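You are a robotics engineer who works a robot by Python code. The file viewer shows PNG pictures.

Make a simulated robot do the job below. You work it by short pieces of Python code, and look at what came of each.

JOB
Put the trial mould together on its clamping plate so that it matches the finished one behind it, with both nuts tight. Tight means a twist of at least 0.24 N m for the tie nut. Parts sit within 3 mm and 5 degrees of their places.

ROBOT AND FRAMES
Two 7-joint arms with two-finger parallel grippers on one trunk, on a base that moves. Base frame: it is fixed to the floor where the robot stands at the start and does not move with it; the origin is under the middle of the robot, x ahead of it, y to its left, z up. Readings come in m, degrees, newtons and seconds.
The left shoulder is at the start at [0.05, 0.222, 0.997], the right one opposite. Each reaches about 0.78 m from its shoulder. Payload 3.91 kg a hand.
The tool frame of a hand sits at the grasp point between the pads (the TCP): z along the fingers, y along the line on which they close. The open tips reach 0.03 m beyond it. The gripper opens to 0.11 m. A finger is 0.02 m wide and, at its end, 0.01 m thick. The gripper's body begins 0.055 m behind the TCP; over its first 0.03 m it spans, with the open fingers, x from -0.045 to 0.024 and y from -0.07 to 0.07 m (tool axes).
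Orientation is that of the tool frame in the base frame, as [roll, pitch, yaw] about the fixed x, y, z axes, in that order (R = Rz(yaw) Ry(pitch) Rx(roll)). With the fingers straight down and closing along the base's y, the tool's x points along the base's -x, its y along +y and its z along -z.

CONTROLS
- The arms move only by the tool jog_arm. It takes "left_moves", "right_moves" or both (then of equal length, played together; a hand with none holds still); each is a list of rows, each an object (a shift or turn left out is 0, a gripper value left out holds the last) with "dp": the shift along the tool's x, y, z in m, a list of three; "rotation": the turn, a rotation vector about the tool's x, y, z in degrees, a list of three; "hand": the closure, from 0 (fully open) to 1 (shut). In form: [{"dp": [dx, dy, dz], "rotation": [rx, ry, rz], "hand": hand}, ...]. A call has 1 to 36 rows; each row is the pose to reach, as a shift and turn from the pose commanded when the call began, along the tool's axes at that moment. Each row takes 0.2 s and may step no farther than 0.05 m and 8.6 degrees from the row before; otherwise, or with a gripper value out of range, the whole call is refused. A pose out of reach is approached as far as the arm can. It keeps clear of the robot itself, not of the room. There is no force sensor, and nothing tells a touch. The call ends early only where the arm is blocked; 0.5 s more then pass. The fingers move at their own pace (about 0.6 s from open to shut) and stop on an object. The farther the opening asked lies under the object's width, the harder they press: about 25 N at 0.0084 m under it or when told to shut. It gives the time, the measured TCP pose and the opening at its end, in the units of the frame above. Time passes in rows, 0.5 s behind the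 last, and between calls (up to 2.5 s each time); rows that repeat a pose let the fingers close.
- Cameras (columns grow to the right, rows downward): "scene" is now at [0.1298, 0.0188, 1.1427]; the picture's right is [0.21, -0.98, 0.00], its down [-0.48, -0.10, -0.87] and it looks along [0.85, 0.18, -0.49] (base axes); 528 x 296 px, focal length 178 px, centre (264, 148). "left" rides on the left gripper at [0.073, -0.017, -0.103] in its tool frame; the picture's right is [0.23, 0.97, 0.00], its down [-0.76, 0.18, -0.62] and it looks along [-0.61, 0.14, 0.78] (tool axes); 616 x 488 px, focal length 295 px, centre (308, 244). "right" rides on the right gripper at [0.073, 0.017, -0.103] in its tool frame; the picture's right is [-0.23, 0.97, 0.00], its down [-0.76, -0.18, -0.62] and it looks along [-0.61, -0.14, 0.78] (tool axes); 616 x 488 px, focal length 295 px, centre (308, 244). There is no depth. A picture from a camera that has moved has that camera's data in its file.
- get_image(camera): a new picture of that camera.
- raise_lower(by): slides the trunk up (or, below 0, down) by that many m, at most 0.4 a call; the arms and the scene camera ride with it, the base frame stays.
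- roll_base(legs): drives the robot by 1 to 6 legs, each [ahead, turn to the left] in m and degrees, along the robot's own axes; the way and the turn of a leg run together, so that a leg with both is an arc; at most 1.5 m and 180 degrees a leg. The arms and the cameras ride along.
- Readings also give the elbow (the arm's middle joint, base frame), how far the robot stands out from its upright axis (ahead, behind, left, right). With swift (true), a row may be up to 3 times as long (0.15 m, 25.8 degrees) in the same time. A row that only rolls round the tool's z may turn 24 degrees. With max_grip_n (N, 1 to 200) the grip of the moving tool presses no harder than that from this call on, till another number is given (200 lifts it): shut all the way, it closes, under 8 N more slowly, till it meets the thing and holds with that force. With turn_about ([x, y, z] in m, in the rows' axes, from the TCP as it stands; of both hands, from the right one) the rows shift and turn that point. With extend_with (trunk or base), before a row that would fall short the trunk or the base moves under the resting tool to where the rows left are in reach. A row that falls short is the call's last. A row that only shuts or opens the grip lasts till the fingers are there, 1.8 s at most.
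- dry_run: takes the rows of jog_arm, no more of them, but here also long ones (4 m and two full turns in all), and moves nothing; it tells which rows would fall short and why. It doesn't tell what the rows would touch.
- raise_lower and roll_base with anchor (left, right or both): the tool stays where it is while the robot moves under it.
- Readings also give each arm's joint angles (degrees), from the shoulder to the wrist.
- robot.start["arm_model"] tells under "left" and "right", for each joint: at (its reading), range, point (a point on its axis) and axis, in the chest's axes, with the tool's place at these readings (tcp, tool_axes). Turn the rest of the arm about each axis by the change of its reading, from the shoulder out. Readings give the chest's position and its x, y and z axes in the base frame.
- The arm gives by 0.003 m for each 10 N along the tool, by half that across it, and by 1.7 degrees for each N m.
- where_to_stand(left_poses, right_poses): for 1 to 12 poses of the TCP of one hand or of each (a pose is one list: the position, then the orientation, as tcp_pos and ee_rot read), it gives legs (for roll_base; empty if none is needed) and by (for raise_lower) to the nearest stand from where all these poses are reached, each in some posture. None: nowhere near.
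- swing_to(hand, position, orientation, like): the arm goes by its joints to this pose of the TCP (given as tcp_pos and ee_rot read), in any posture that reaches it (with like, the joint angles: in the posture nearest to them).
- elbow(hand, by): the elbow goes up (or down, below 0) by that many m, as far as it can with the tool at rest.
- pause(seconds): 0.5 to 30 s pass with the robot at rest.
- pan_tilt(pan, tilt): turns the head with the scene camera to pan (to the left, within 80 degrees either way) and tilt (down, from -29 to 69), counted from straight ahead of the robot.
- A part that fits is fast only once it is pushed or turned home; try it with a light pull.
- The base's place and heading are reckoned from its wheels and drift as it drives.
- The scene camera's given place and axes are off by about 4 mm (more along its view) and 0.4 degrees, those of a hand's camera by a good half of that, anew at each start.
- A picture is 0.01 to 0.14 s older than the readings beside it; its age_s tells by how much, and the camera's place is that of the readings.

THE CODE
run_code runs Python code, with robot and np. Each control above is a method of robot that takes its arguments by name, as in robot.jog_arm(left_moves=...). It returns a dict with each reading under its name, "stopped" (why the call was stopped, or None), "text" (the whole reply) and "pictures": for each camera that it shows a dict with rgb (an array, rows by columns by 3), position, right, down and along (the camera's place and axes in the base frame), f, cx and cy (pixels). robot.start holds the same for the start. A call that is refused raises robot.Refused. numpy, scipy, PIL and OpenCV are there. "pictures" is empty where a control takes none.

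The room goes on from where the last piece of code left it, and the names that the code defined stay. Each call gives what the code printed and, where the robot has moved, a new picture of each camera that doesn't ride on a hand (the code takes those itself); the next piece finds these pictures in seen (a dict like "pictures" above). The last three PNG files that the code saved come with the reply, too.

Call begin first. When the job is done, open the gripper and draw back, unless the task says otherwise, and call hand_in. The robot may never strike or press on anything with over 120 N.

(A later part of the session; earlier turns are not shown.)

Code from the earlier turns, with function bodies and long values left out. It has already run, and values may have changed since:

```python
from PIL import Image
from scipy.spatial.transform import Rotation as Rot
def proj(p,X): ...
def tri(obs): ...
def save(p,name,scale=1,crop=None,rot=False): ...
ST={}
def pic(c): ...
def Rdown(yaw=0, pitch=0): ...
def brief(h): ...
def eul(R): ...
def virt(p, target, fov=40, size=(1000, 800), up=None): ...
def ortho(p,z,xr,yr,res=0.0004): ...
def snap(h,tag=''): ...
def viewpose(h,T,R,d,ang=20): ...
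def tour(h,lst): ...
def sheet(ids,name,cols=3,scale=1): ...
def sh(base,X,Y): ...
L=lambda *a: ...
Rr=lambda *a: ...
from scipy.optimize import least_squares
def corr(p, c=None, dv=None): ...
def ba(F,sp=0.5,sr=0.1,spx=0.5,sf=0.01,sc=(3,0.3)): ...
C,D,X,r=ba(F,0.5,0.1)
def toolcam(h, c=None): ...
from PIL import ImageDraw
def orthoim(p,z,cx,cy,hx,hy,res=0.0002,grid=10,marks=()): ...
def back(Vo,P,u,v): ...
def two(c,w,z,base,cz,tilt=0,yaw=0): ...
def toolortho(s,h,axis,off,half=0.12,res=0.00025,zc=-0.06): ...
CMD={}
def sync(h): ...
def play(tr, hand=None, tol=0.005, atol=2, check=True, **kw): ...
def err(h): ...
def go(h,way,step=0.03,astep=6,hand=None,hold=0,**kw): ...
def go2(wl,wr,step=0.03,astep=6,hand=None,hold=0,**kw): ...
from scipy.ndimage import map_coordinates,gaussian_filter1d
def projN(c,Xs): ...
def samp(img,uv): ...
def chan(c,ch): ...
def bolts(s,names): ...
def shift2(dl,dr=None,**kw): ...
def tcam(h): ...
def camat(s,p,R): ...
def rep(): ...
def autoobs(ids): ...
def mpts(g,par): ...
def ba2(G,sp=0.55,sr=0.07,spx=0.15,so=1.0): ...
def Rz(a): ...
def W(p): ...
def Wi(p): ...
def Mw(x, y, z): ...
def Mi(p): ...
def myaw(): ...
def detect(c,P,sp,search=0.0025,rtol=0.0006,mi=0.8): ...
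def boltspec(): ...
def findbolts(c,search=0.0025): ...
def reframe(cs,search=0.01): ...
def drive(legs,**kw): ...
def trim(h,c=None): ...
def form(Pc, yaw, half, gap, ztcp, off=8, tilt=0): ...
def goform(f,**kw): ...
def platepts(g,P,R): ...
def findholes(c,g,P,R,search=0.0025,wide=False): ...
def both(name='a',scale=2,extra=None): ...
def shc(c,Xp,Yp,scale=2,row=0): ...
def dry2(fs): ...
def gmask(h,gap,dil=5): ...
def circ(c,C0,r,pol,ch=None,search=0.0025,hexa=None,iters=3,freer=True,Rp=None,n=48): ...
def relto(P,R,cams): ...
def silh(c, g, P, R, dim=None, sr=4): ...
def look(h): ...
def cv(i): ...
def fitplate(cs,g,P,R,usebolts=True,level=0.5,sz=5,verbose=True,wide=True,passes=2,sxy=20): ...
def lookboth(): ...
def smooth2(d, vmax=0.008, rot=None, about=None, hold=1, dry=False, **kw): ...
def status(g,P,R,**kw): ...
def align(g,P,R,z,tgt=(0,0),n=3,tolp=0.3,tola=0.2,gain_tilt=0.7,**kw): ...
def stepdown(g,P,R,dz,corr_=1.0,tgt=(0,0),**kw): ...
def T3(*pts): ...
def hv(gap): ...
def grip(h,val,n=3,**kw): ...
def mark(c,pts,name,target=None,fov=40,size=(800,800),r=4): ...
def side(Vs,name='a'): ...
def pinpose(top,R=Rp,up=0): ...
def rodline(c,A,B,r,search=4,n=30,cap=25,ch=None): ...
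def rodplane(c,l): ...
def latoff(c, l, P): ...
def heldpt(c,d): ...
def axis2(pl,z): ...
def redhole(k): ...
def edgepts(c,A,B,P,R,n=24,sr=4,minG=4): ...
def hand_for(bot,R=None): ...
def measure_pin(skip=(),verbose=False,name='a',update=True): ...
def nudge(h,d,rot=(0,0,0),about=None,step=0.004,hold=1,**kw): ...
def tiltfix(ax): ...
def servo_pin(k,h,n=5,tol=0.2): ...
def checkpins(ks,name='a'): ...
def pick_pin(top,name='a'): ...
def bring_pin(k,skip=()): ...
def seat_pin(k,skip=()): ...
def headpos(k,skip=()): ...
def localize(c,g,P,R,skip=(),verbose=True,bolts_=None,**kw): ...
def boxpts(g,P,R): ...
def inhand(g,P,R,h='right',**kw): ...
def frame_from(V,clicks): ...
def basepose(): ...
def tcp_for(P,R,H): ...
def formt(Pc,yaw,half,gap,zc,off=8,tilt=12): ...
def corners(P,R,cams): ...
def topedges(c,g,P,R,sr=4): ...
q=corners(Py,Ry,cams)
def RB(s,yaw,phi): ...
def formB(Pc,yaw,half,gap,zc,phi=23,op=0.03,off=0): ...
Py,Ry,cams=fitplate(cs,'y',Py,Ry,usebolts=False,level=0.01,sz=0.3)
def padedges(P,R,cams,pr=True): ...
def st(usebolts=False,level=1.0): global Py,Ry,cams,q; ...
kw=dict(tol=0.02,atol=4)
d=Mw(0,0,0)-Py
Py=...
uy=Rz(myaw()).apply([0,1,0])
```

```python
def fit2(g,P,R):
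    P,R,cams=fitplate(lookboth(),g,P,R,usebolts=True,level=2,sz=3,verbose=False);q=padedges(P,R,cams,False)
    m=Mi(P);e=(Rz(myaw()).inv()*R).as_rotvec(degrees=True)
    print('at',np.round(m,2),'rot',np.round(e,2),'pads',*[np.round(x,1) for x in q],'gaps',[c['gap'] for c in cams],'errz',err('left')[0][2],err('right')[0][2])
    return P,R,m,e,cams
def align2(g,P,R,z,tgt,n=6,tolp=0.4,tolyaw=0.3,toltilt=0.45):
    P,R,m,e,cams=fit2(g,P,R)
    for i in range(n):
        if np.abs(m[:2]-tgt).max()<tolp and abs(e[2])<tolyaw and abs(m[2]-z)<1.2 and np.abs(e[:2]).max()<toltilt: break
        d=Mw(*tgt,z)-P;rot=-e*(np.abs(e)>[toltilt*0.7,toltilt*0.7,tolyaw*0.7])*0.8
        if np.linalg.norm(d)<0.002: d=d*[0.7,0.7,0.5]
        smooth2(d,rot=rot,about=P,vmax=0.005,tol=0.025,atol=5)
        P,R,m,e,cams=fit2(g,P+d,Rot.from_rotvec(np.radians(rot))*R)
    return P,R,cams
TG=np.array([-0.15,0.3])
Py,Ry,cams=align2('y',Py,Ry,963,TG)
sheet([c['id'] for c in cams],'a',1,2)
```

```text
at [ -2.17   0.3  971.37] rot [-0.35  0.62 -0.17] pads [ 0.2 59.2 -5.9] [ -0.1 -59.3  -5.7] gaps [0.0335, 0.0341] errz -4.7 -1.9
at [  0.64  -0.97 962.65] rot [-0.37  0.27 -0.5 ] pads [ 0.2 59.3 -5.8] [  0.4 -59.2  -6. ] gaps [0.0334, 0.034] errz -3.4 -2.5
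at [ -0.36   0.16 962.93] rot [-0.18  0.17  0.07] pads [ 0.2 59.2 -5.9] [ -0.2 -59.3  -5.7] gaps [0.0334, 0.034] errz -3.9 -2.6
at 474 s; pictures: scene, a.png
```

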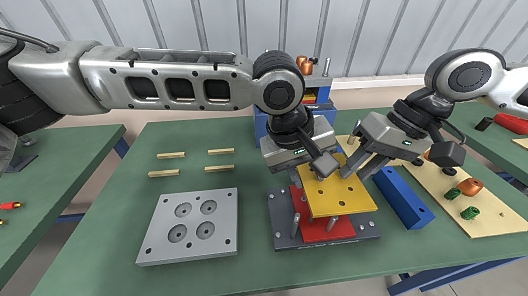

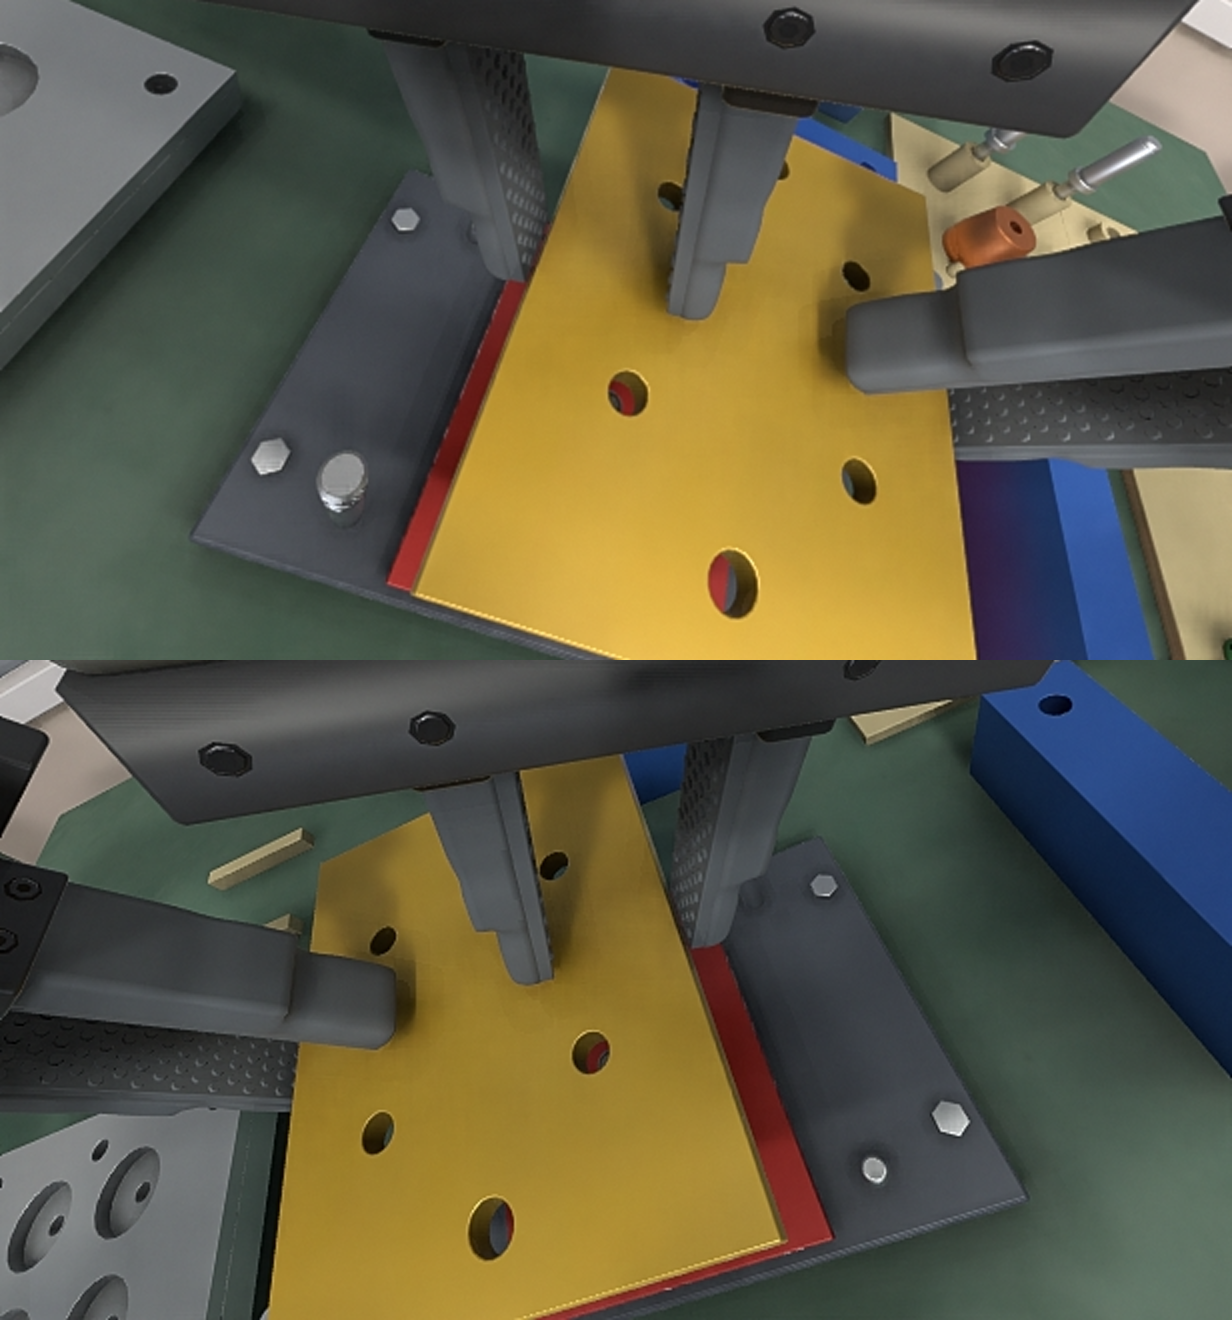

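```python
def down2(g,P,R,steps,tgt,maxlag=2.2,maxtilt=1.2,dead=0.55):
    m=Mi(P);e=(Rz(myaw()).inv()*R).as_rotvec(degrees=True);lag=0
    for dz in steps:
        ex=(tgt-m[:2])*(np.abs(tgt-m[:2])>dead)*0.7;d=Rz(myaw()).apply([ex[0],ex[1],-dz])/1000
        rot=[0,0,-e[2]*0.7*(abs(e[2])>0.35)]
        smooth2(d,rot=rot,about=P,vmax=0.003 if dz<6 else 0.007,tol=0.025,atol=5);z0=m[2]
        P,R,m,e,cams=fit2(g,P+d,R);lag=max(0,lag)*0.7+m[2]-z0+dz
        if lag>maxlag or np.abs(e[:2]).max()>maxtilt: print('HANG',round(lag,1));return P,R,cams,False
    return P,R,cams,True
Py,Ry,cams,ok=down2('y',Py,Ry,[3,2,2,2,3],TG)
sheet([c['id'] for c in cams],'a',1,2)
```

```text
at [ -0.06   0.29 959.5 ] rot [-0.07  0.13 -0.02] pads [ 0.2 59.2 -6. ] [ -0.1 -59.3  -5.6] gaps [0.0334, 0.034] errz -3.5 -3.5
at [ -0.57   0.22 957.44] rot [ 0.15  0.06 -0.12] pads [ 0.2 59.4 -5.8] [  0.4 -59.1  -6. ] gaps [0.0334, 0.0339] errz -4.4 -3.5
at [ -1.24   0.58 955.91] rot [-0.03 -0.11 -0.57] pads [ 0.2 59.3 -5.6] [  1.1 -58.8  -6.3] gaps [0.0331, 0.0335] errz -3.4 -2.3
at [  0.34   0.92 954.03] rot [0.38 0.23 0.21] pads [ 0.2 59.4 -6.1] [ -0.2 -59.5  -5.5] gaps [0.0336, 0.034] errz -3.9 -4.2
at [  0.36   0.66 950.72] rot [0.41 0.19 0.49] pads [ 0.2 59.2 -6.2] [ -0.1 -59.4  -5.3] gaps [0.0331, 0.0337] errz -4.6 -2.8
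at 477 s; pictures: scene, a.png
```

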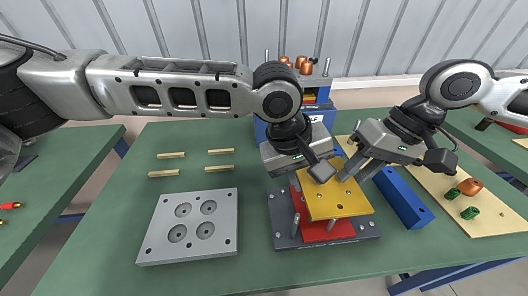

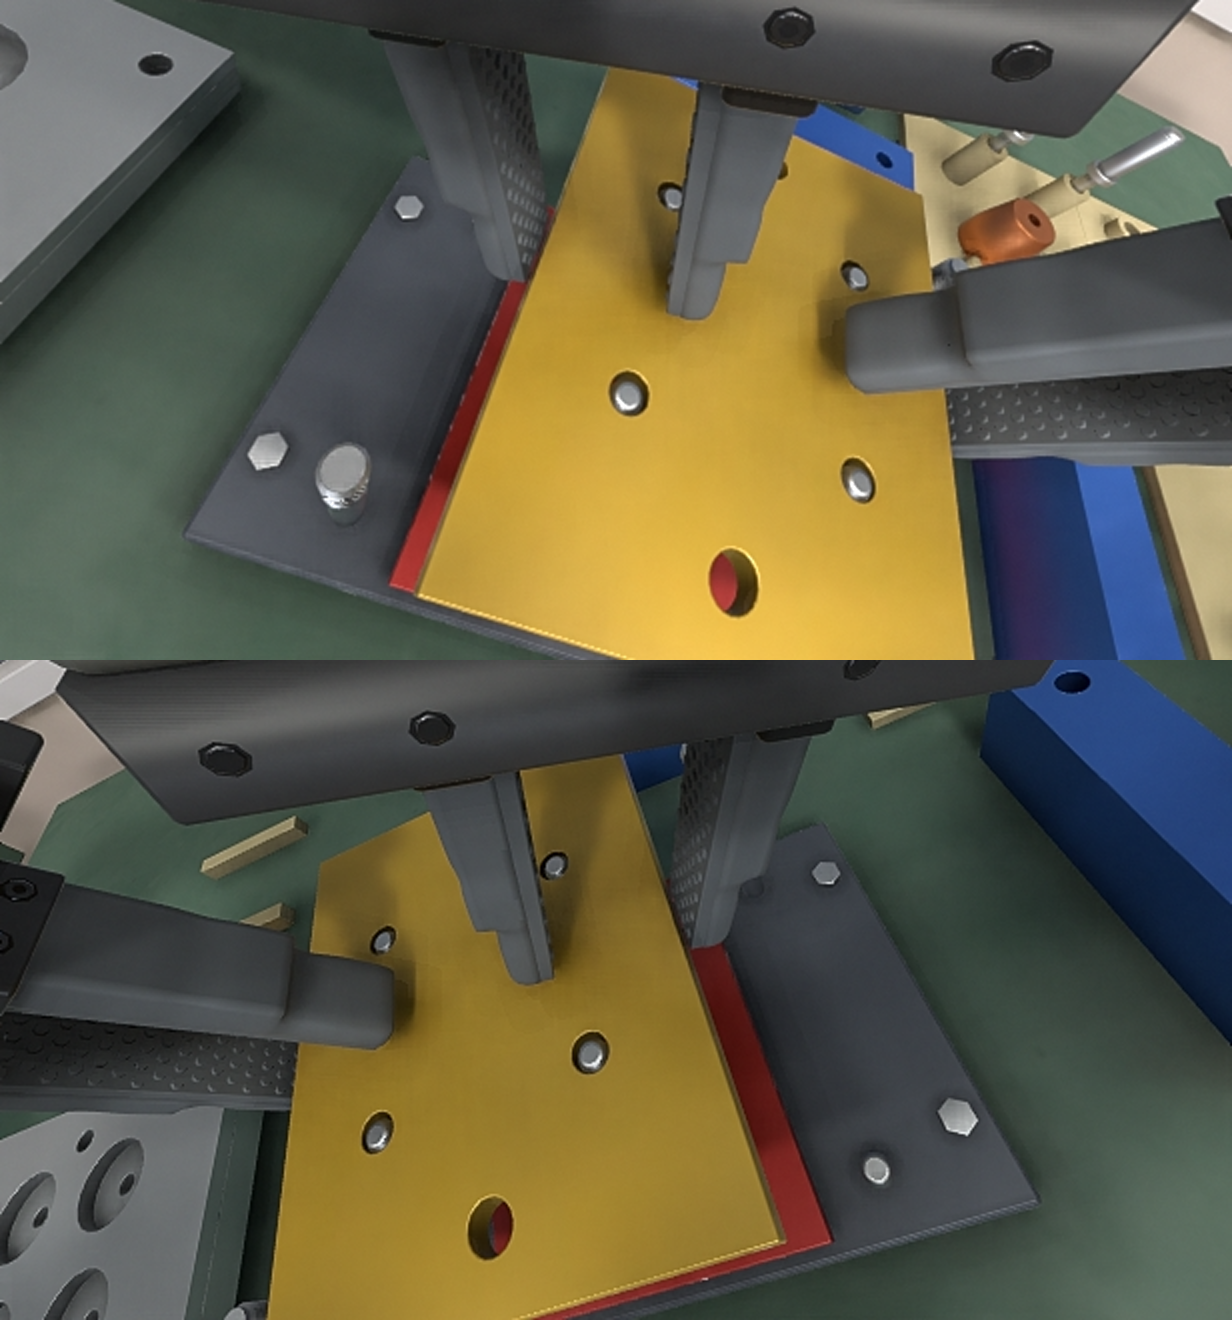

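```python
SKIP={'yFL','yFR','yBL','yBR'}
_findholes=findholes
def findholes(c,g,P,R,search=0.0025,wide=False):
    return {k:v for k,v in _findholes(c,g,P,R,search,wide).items() if k not in SKIP}
TG=np.array([0,0.15])
Py,Ry,cams,ok=down2('y',Py,Ry,[8,10,11],TG)
if ok: Py,Ry,cams=align2('y',Py,Ry,921,TG,n=4,tolp=0.45,tolyaw=0.35)
sheet([c['id'] for c in cams],'a',1,2)
```

```text
at [  0.21   1.14 942.29] rot [-0.29 -0.02  0.63] pads [ 0.2 59.1 -5.9] [ -0.2 -59.5  -5.4] gaps [0.033, 0.0336] errz -4.0 -3.4
at [  0.57   0.13 932.73] rot [ 0.68  0.07 -0.28] pads [ 0.2 59.1 -6.3] [ -0.1 -59.4  -5.1] gaps [0.0331, 0.0336] errz -3.4 -3.5
at [  0.43  -0.24 921.69] rot [0.3  0.17 0.07] pads [ 0.2 59.1 -5.7] [ -0.2 -59.4  -5.6] gaps [0.033, 0.0336] errz -4.2 -2.6
at [  0.39  -0.29 921.82] rot [0.29 0.22 0.05] pads [ 0.2 59.1 -5.7] [ -0.2 -59.2  -5.7] gaps [0.033, 0.0336] errz -4.2 -2.6
at 480 s; pictures: scene, a.png
```

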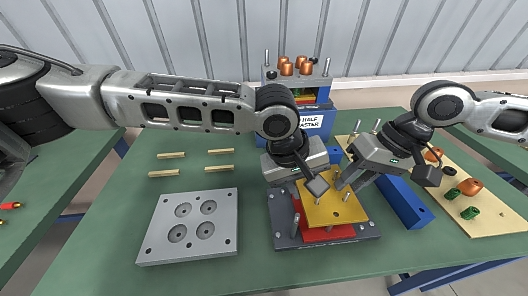

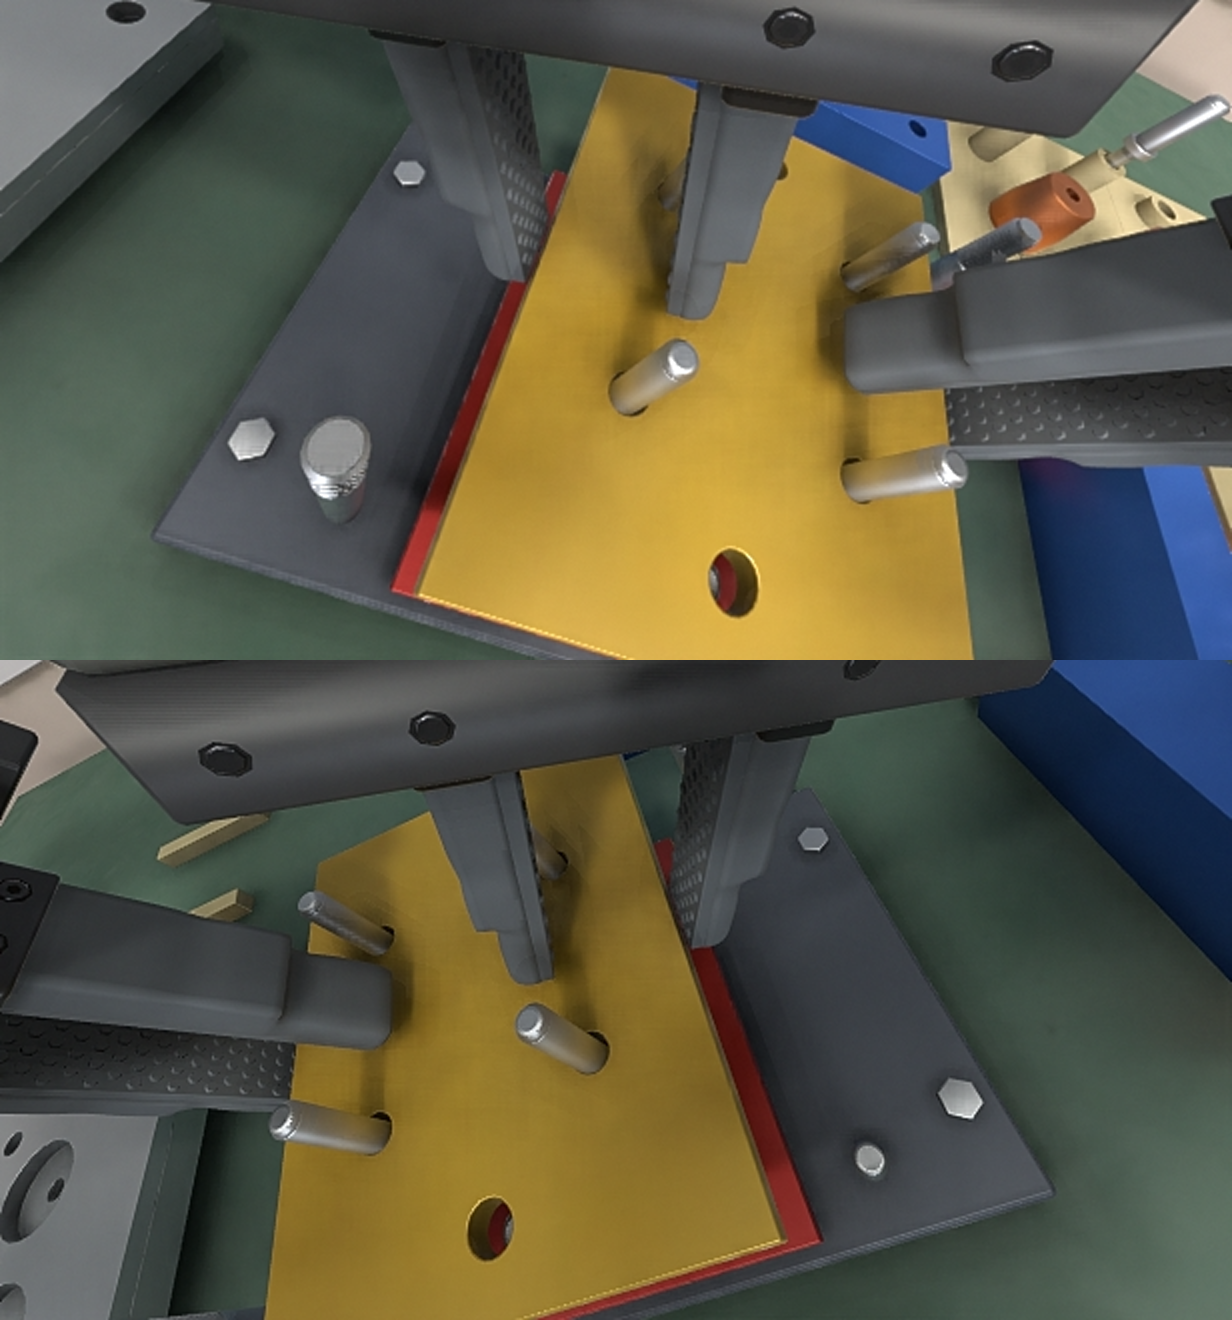

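```python
Py,Ry,cams,ok=down2('y',Py,Ry,[3,2,2,3],TG)
SKIP|={'yF','yB'}
if ok: Py,Ry,cams,ok=down2('y',Py,Ry,[8,12,12,8,6],TG)
sheet([c['id'] for c in cams],'a',1,2);save(pic('scene'),'b',5,crop=(240,120,440,270))
```

```text
at [  0.23   0.02 919.02] rot [0.13 0.08 0.06] pads [ 0.2 59.1 -6. ] [ -0.2 -59.3  -5.6] gaps [0.0333, 0.0338] errz -2.8 -2.1
at [  0.54   0.   917.07] rot [ 0.23  0.07 -0.17] pads [ 0.3 58.9 -6.2] [ -0.1 -59.3  -5.4] gaps [0.0332, 0.0337] errz -2.1 -3.3
at [  0.35  -0.28 914.18] rot [ 0.86 -0.02  0.02] pads [ 0.3 59.4 -5.4] [ -0.2 -59.2  -5.8] gaps [0.0334, 0.0337] errz -2.0 -3.5
at [  0.12  -0.38 911.82] rot [ 0.31  0.03 -0.02] pads [ 0.2 59.1 -5.7] [ -0.2 -59.   -5.7] gaps [0.033, 0.0332] errz -3.6 -3.8
at [  0.12  -0.4  904.89] rot [0.13 0.11 0.14] pads [ 0.2 58.7 -5.9] [ -0.1 -58.8  -5.9] gaps [0.033, 0.0335] errz -4.5 -4.0
at [ -0.3   -0.17 892.83] rot [0.19 0.06 0.01] pads [ 0.1 58.6 -5.7] [ -0.2 -59.2  -6.2] gaps [0.0331, 0.0333] errz -3.7 -3.4
at [ -0.05  -0.4  881.59] rot [0.02 0.14 0.01] pads [ 0.2 58.6 -5.8] [ -0.2 -58.8  -6.3] gaps [0.033, 0.0333] errz -3.7 -3.4
at [  0.29  -0.38 871.72] rot [-0.51  0.15  0.16] pads [ 0.2 58.9 -4.9] [ -0.3 -59.2  -6.7] gaps [0.033, 0.0332] errz -4.3 -2.4
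at [  0.33  -0.44 865.23] rot [-1.23  0.11  0.11] pads [ 0.2 59.1 -4.6] [ -0.2 -59.2  -6.7] gaps [0.0333, 0.0332] errz -4.5 -1.9
HANG -0.5
at 486 s; pictures: scene, a.png, b.png
```

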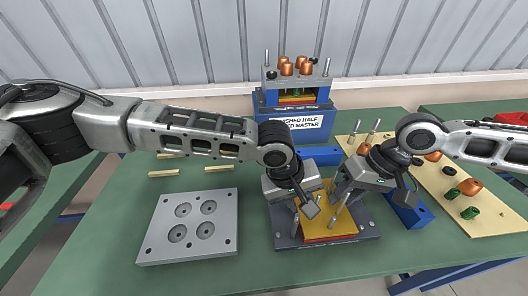

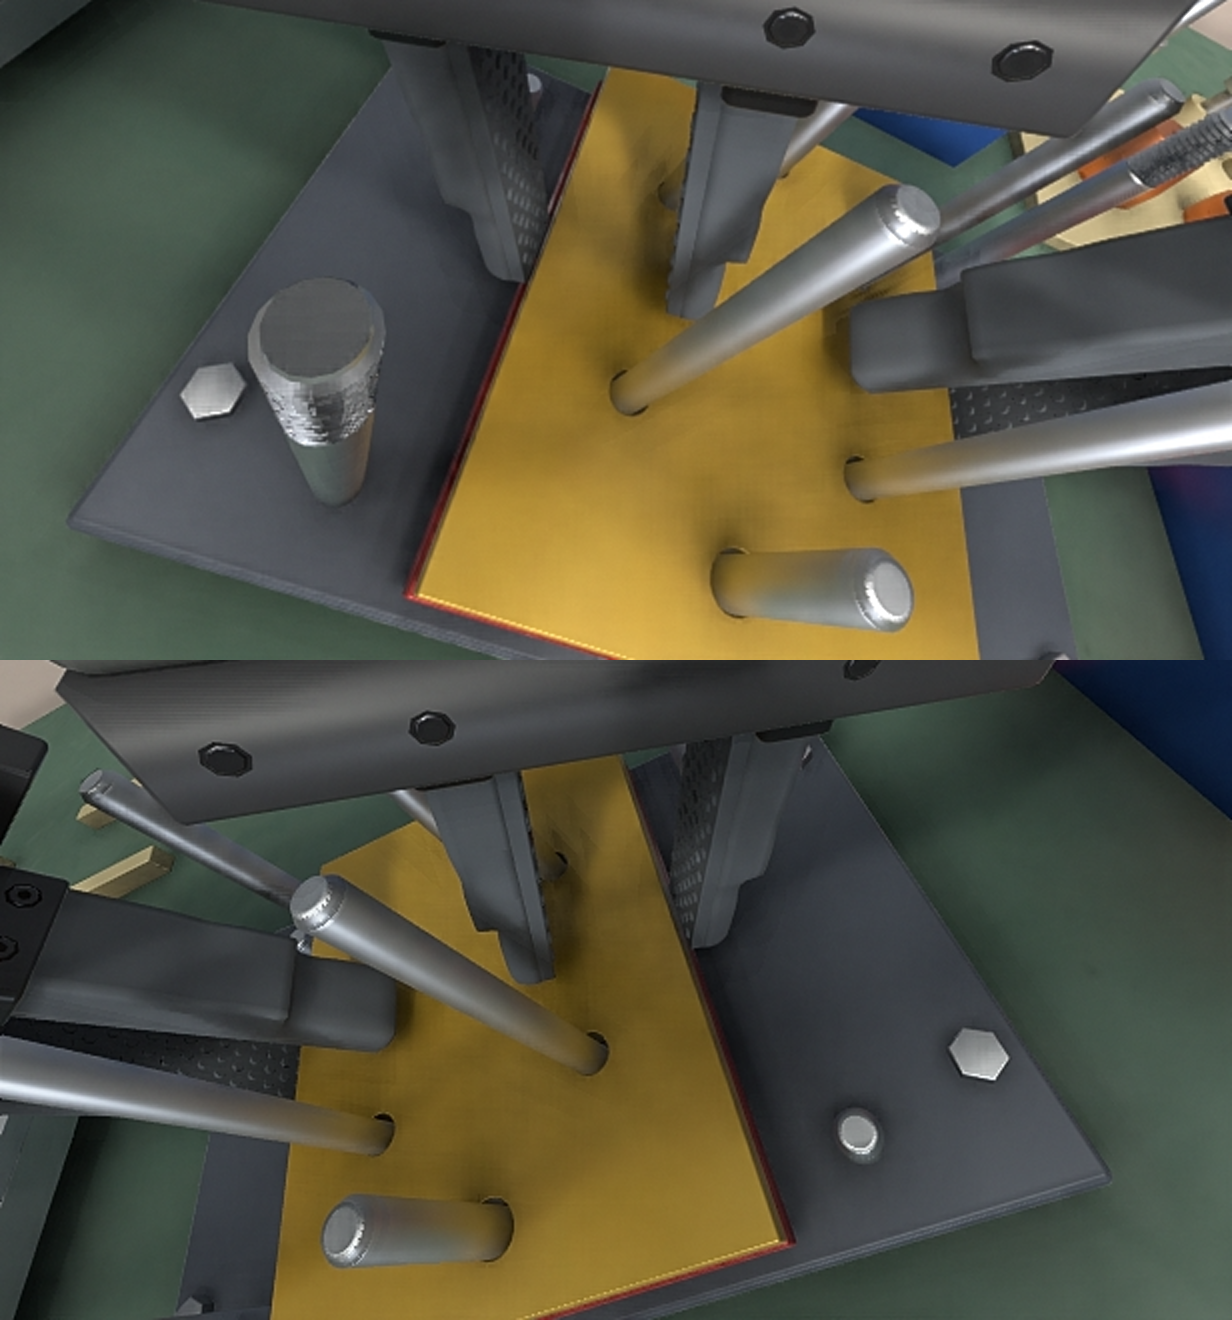

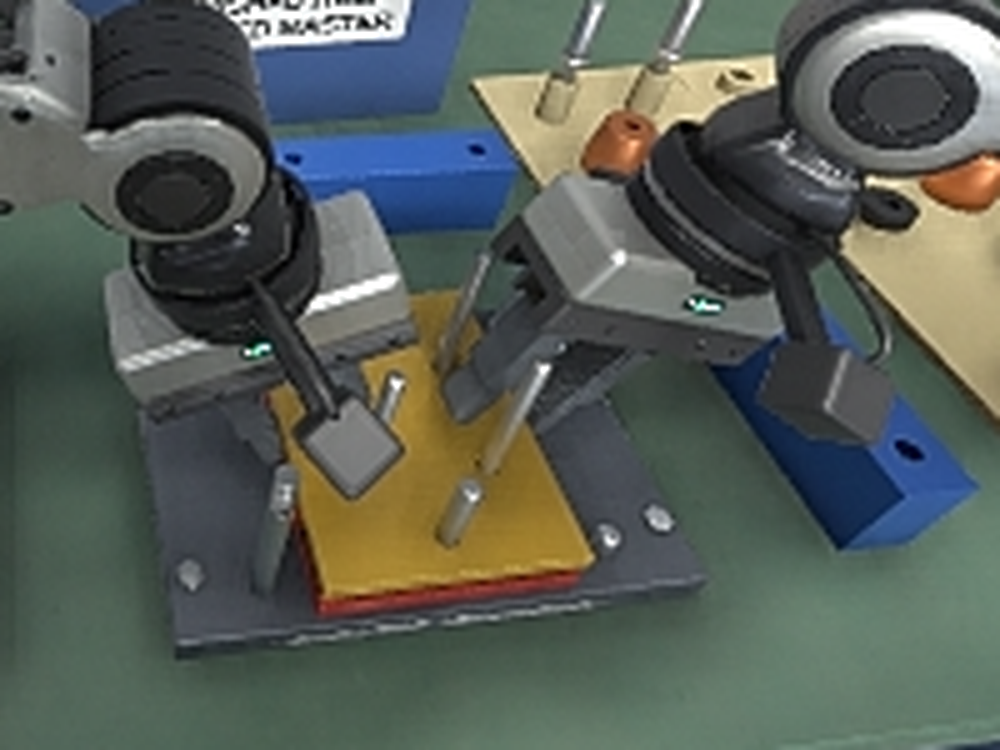

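```python
for dz in(4,3,2):
    smooth2([0,0,-dz/1000],vmax=0.003,tol=0.025,atol=5);print(err('left'),err('right'),ST['left_tcp_pos'],ST['right_tcp_pos'])
kw=dict(tol=0.025,atol=5)
shift2(uy*0.006,-uy*0.006,step=0.0015,hold=1,**kw);print(err('left'),err('right'),ST['left_finger_gap'],ST['right_finger_gap'])
shift2(uy*0.007,-uy*0.007,step=0.0015,hold=1,**kw);print(err('left'),err('right'),ST['left_finger_gap'],ST['right_finger_gap'])
cs=both()
```

```text
(array([ 0.9,  7. , -4.9]), array([ 1.63, -0.04,  0.1 ])) (array([ 0.4, -7.7, -3.4]), array([-1.43, -0.26, -0.26])) [0.7226, 0.2526, 0.8881] [0.7193, 0.1436, 0.8893]
(array([-0. ,  7.6, -2.7]), array([ 1.52, -0.14,  0.  ])) (array([-1. , -6.5, -2.6]), array([-1.53, -0.25, -0.46])) [0.7217, 0.2532, 0.8873] [0.7179, 0.1448, 0.8871]
(array([-0. ,  7.5, -0.7]), array([ 1.53, -0.04,  0.  ])) (array([-1.1, -6.6, -1. ]), array([-1.63, -0.55, -0.47])) [0.7217, 0.2531, 0.8873] [0.7178, 0.1447, 0.8867]
(array([-1. ,  2.8, -1.1]), array([ 0.73, -0.03, -0.  ])) (array([ 0.1, -3.1, -1.4]), array([-0.43, -0.57, -0.25])) 0.0309 0.0308
(array([-1.3, -1.1, -0.5]), array([-0.07, -0.01, -0.11])) (array([-2.8, -0.7, -0.8]), array([ 0.17, -0.28, -0.05])) 0.03 0.0302
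at 491 s; pictures: scene, a.png
```

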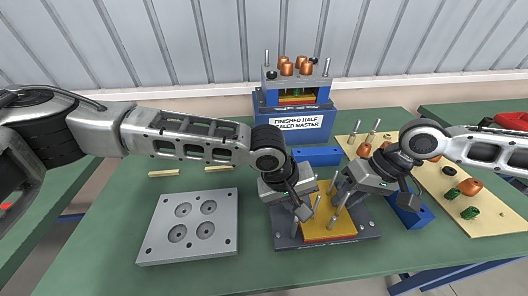

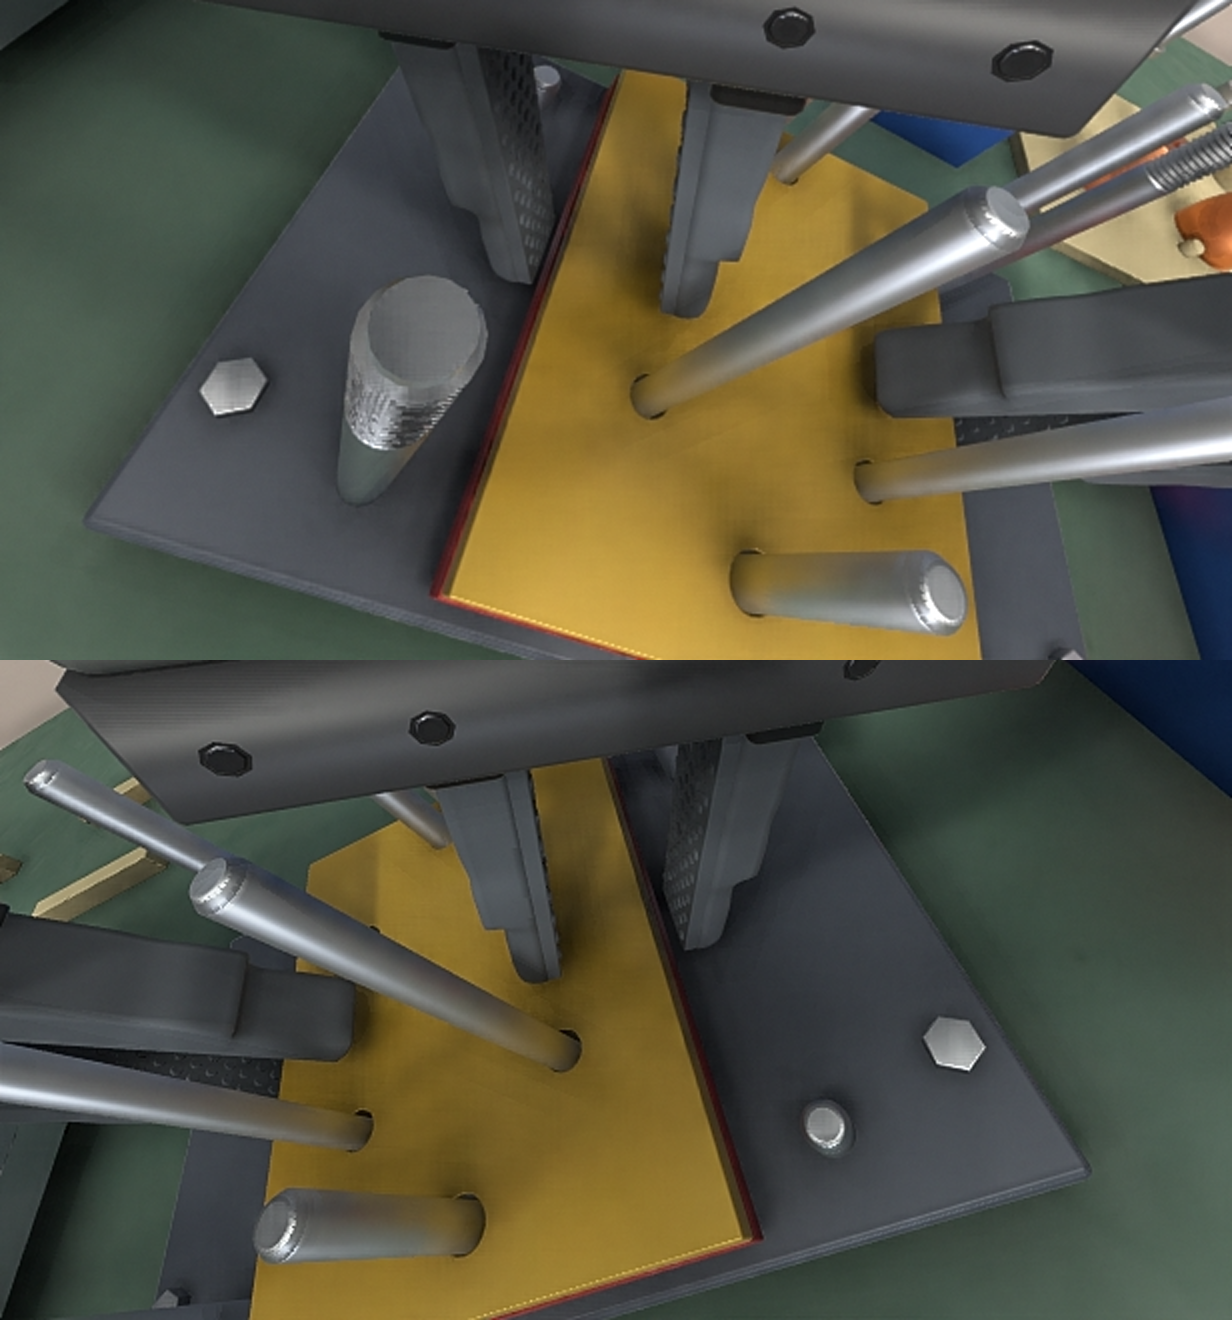

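```python
smooth2([0,0,0.135],vmax=0.02)
for h in CMD: trim(h)
OBS=(W([0.757,0.35,0.99]),Rdown(-90,45))
go2([(W([0.74,0.36,1.04]),Rdown(-45,0)),OBS],[(W([0.72,-0.06,1.03]),Rdown(0,0)),(W([0.68,-0.15,0.96]),Rdown(0,0))],hand=0,hold=1)
cl=look('left');cr=look('right');brief('right');brief('left')
Vs=[mark(cl,[Mw(x,y,z) for x,y in((-73,59),(73,59)) for z in(839.3,851.3,859.3)],None,target=Mw(0,0,890),fov=45),mark(cr,[W(X['s1']-[0,0,0.002]),W(X['s2']-[0,0,0.002])],None,target=W([0.71,-0.163,0.84]),fov=45)];side(Vs)
```

```text
right t 498.0 [0.6624, -0.1498, 0.96] [179.9, 0.0, 179.8] gap 0.1099 q [94.5, 110.2, -87.1, 109.2, 91.0, -97.4, 1.6] el [0.3748, -0.1356, 1.1145]
left t 498.0 [0.7407, 0.3479, 0.9894] [179.6, 44.9, 89.8] gap 0.1098 q [83.8, 35.4, -82.0, 119.3, 95.3, -52.0, -11.2] el [0.6737, 0.7644, 1.094]
at 498 s; pictures: scene, a.png
```

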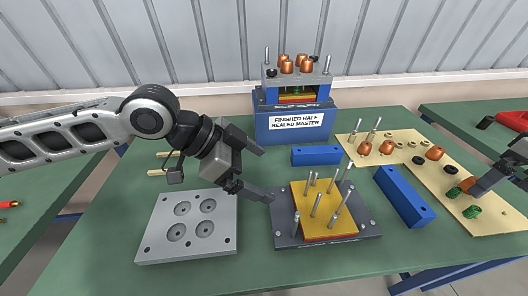

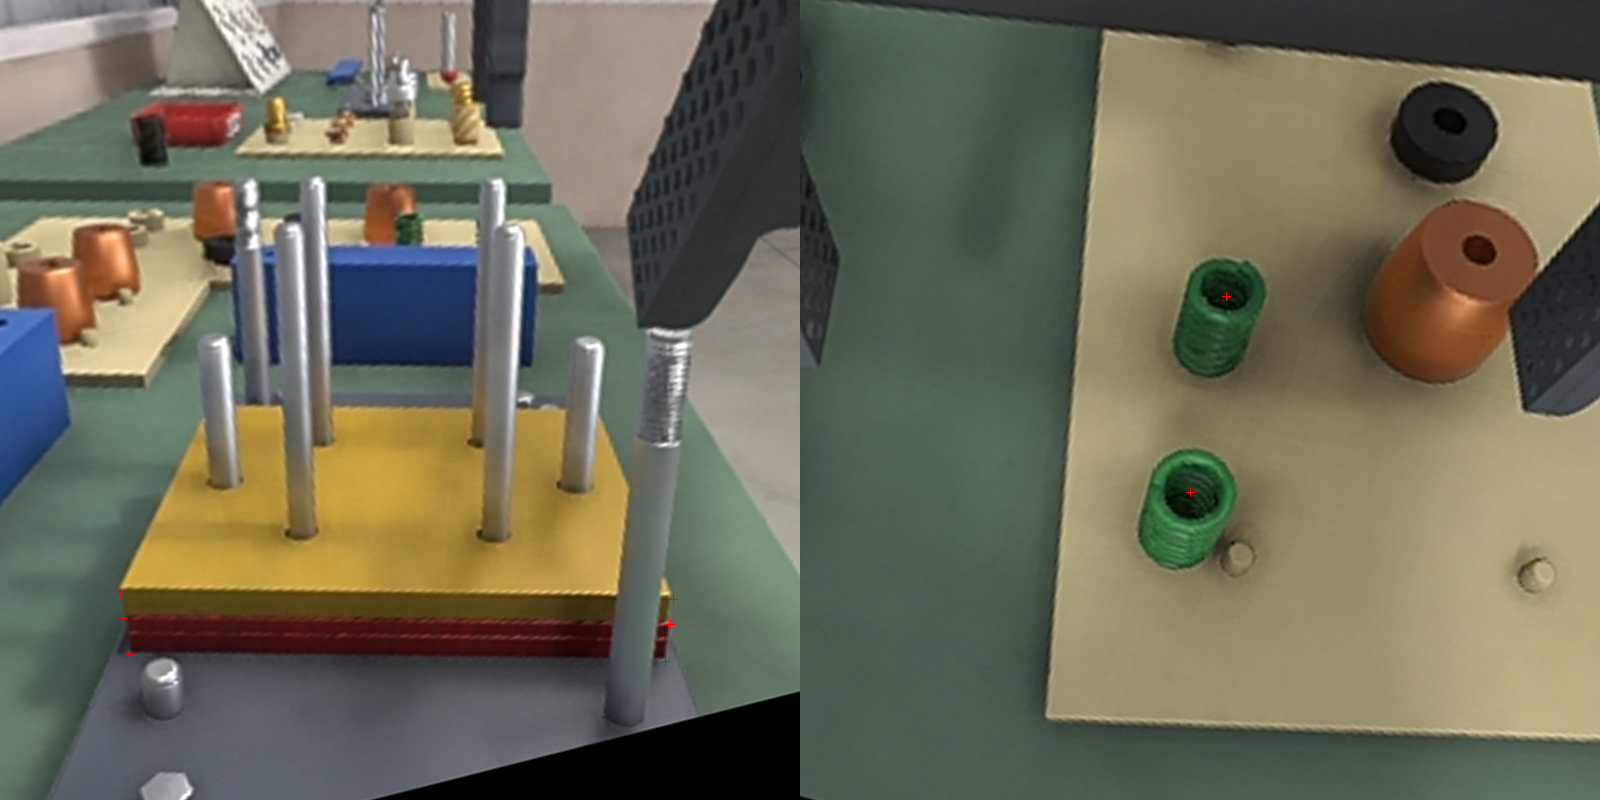

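```python
go('right',[(W([0.70,-0.14,0.95]),Rdown(-60,10))],hold=1);cr2=look('right')
ims=[virt(c,W([0.705,-0.163,0.845]),30,(800,800),up=np.array([1.,0,0])) for c in(cr,cr2)];side(ims)
```

```text
at 501 s; pictures: scene, a.png
```

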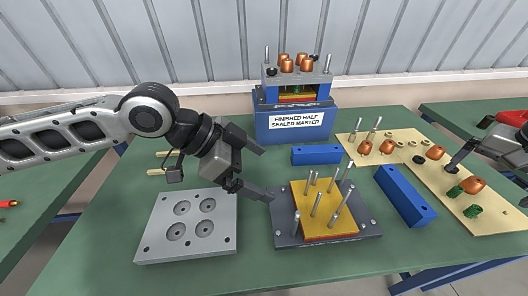

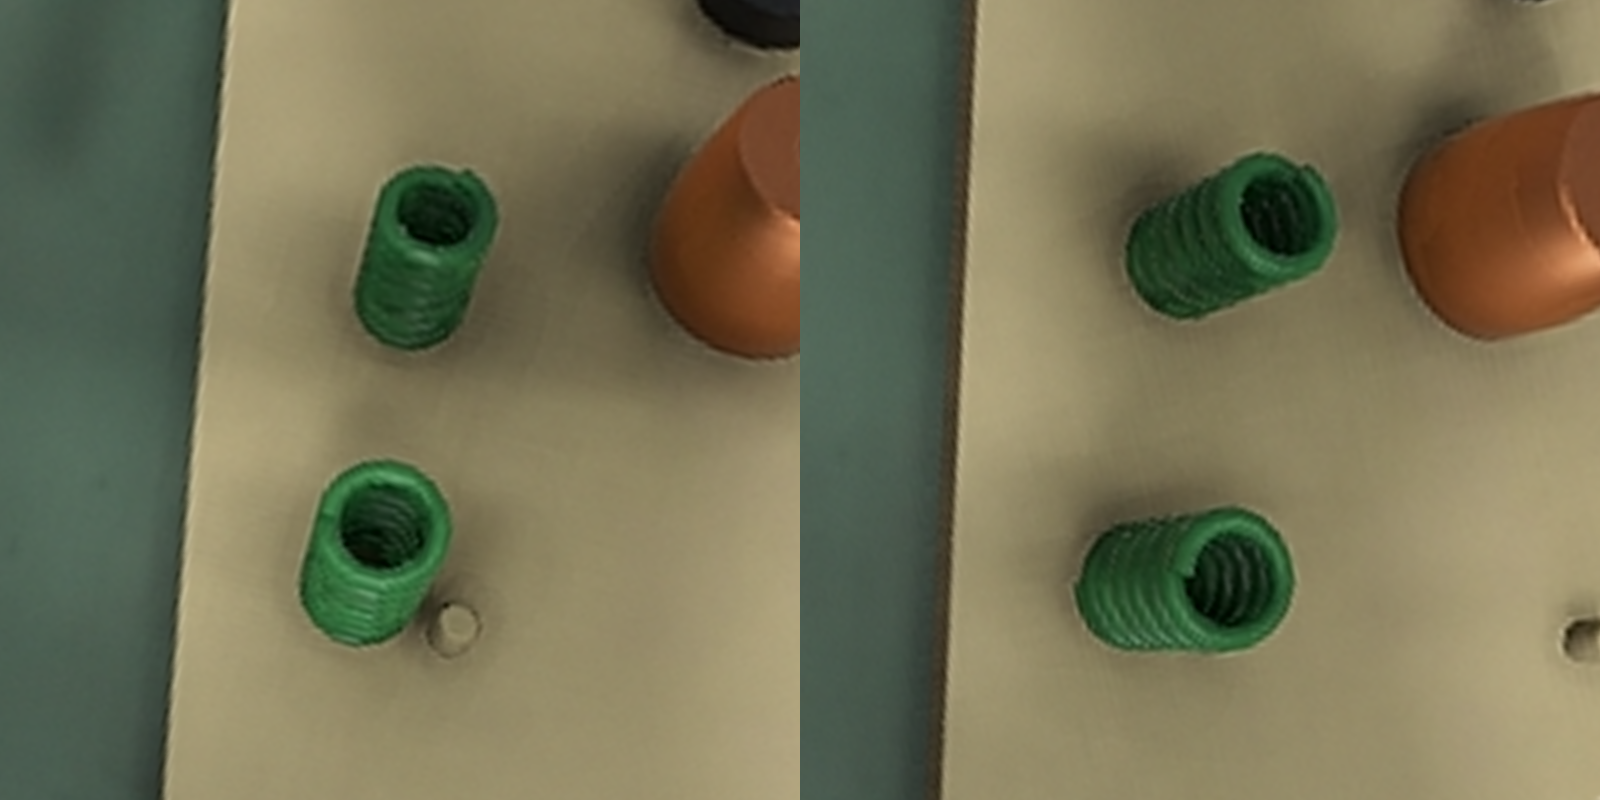

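```python
from scipy.spatial import ConvexHull
def revpts(prof,P,R=None,n=48):
    th=np.arange(n)*2*np.pi/n;L_=np.concatenate([np.c_[r*np.cos(th),r*np.sin(th),np.full(n,z)] for r,z in prof])/1000
    return P+(L_ if R is None else R.apply(L_))
def outline(c,pts,ch,pol,sr,step=1.5,minG=1.5,extra=None):
    uv=projN(c,pts);hv_=ConvexHull(uv).vertices;out=[];img=chan(c,ch) if ch is not None else None;cen=uv[hv_].mean(0)
    I=[];J=[];Wt=[];N=[]
    for i,j in zip(hv_,np.roll(hv_,-1)):
        d=uv[j]-uv[i];l=np.linalg.norm(d)
        if l<1e-6: continue
        nn=np.array([d[1],-d[0]])/l
        if nn@(uv[i]-cen)<0: nn=-nn
        m=max(1,int(round(l/step)))
        for k in range(m): I.append(i);J.append(j);Wt.append((k+0.5)/m);N.append(nn)
    I,J,Wt,N=map(np.array,(I,J,Wt,N));q=uv[I]*(1-Wt[:,None])+uv[J]*Wt[:,None]
    s=np.linspace(-sr,sr,8*sr+1);S=q[:,None]+s[None,:,None]*N[:,None]
    ok=(S[...,0].min(1)>1)&(S[...,0].max(1)<615)&(S[...,1].min(1)>1)&(S[...,1].max(1)<380)
    if 'mask' in c: ok&=samp(c['mask'].astype(float),S).max(1)<0.5
    if img is not None: g=np.clip(-pol*gaussian_filter1d(samp(img,S),2,axis=1,order=1,mode='nearest')*4,0,None)
    else: g=np.sqrt(sum((gaussian_filter1d(samp(c['rgb'][...,k].astype(float),S),2,axis=1,order=1,mode='nearest')*4)**2 for k in range(3)))
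    k=g.argmax(1);gm=g.max(1);gg=np.clip(g-0.5*gm[:,None],0,None)*(np.abs(s[None]-s[k][:,None])<1.6)
    off=(gg*s).sum(1)/(gg.sum(1)+1e-9);ok&=(gm>minG)&(k>1)&(k<len(s)-2)
    return I[ok],J[ok],Wt[ok],N[ok],(q+off[:,None]*N)[ok]
def revfit(cams,proff,P,pars=(),sig=(5,5,5),psig=(),ch=None,pol=1,R=None,srs=(7,4,2),verbose=True):
    x=np.r_[np.zeros(3),pars];x00=x.copy();sg=np.r_[sig,psig]
    pts=lambda x:revpts(proff(*x[3:]),P+x[:3]/1000,R)
    for sr in srs:
        obs=[outline(c,pts(x),ch,pol,sr) for c in cams]
        def res(x,raw=False):
            p=pts(x);out=[]
            for c,(I,J,Wt,N,m) in zip(cams,obs):
                uv=projN(c,p);out.append(((uv[I]*(1-Wt[:,None])+uv[J]*Wt[:,None]-m)*N).sum(1))
            out=np.concatenate(out)
            return out if raw else np.r_[out/0.4,(x-x00)/sg*3]
        r=least_squares(res,x,loss='cauchy' if sr<srs[0] else 'soft_l1',f_scale=1.5);x=r.x
    e=res(x,True)
    if verbose: print('rev',np.round((P+x[:3]/1000)*1000,2),'shift',np.round(x[:3],2),'pars',np.round(x[3:],2),'n',[len(o[0]) for o in obs],'inl',round(float(np.mean(np.abs(e)<0.6)),2) if len(e) else 0)
    return P+x[:3]/1000,x[3:],(float(np.mean(np.abs(e)<0.6)) if len(e) else 0)
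def drawrev(c,prof,P,R=None,target=None,fov=30,size=(800,800),extra=()):
    V=virt(c,P if target is None else target,fov,size);im=Image.fromarray(V['rgb']);d=ImageDraw.Draw(im)
    uv=projN(V,revpts(prof,P,R));hv_=ConvexHull(uv).vertices;d.line([tuple(p) for p in uv[np.r_[hv_,hv_[0]]]],fill='cyan')
    for p in extra:
        u,v=proj(V,p);d.line([(u-4,v),(u+4,v)],fill='red');d.line([(u,v-4),(u,v+4)],fill='red')
    V['marked']=np.array(im);return V
spr=lambda r,h:[(r-1.2,0),(r,1.5),(r,h-1.5),(r-1.2,h)]
GREEN=[-1,1,0]
SP={}
for k,a,b in(('s1',(434,212),(1281,215)),('s2',(385,525),(1231,578))):
    P,res=T3(*[(a[0],a[1])],) if 0 else tri([(ims[0],*a),(ims[1],b[0]-800,b[1])]);print(P,res)
    SP[k],par,inl=revfit([cr,cr2],spr,np.r_[P[:2],0.8265],(9.5,34),psig=(3,5),ch=GREEN)
side([drawrev(c,spr(*par),SP['s2']) for c in(cr,cr2)])
```

```text
[ 0.7131 -0.1669  0.8636] [array([ 0.4, -0.6]), array([-0.5,  0.6])]
rev [ 713.55 -167.55  830.08] shift [ 0.43 -0.62  3.58] pars [ 9.63 34.03] n [73, 80] inl 0.92
[ 0.6605 -0.1594  0.8617] [array([ 0., -0.]), array([-0.,  0.])]
rev [ 660.25 -159.17  830.81] shift [-0.28  0.27  4.31] pars [ 9.7 33.5] n [68, 78] inl 0.98
at 501 s; pictures: a.png
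```

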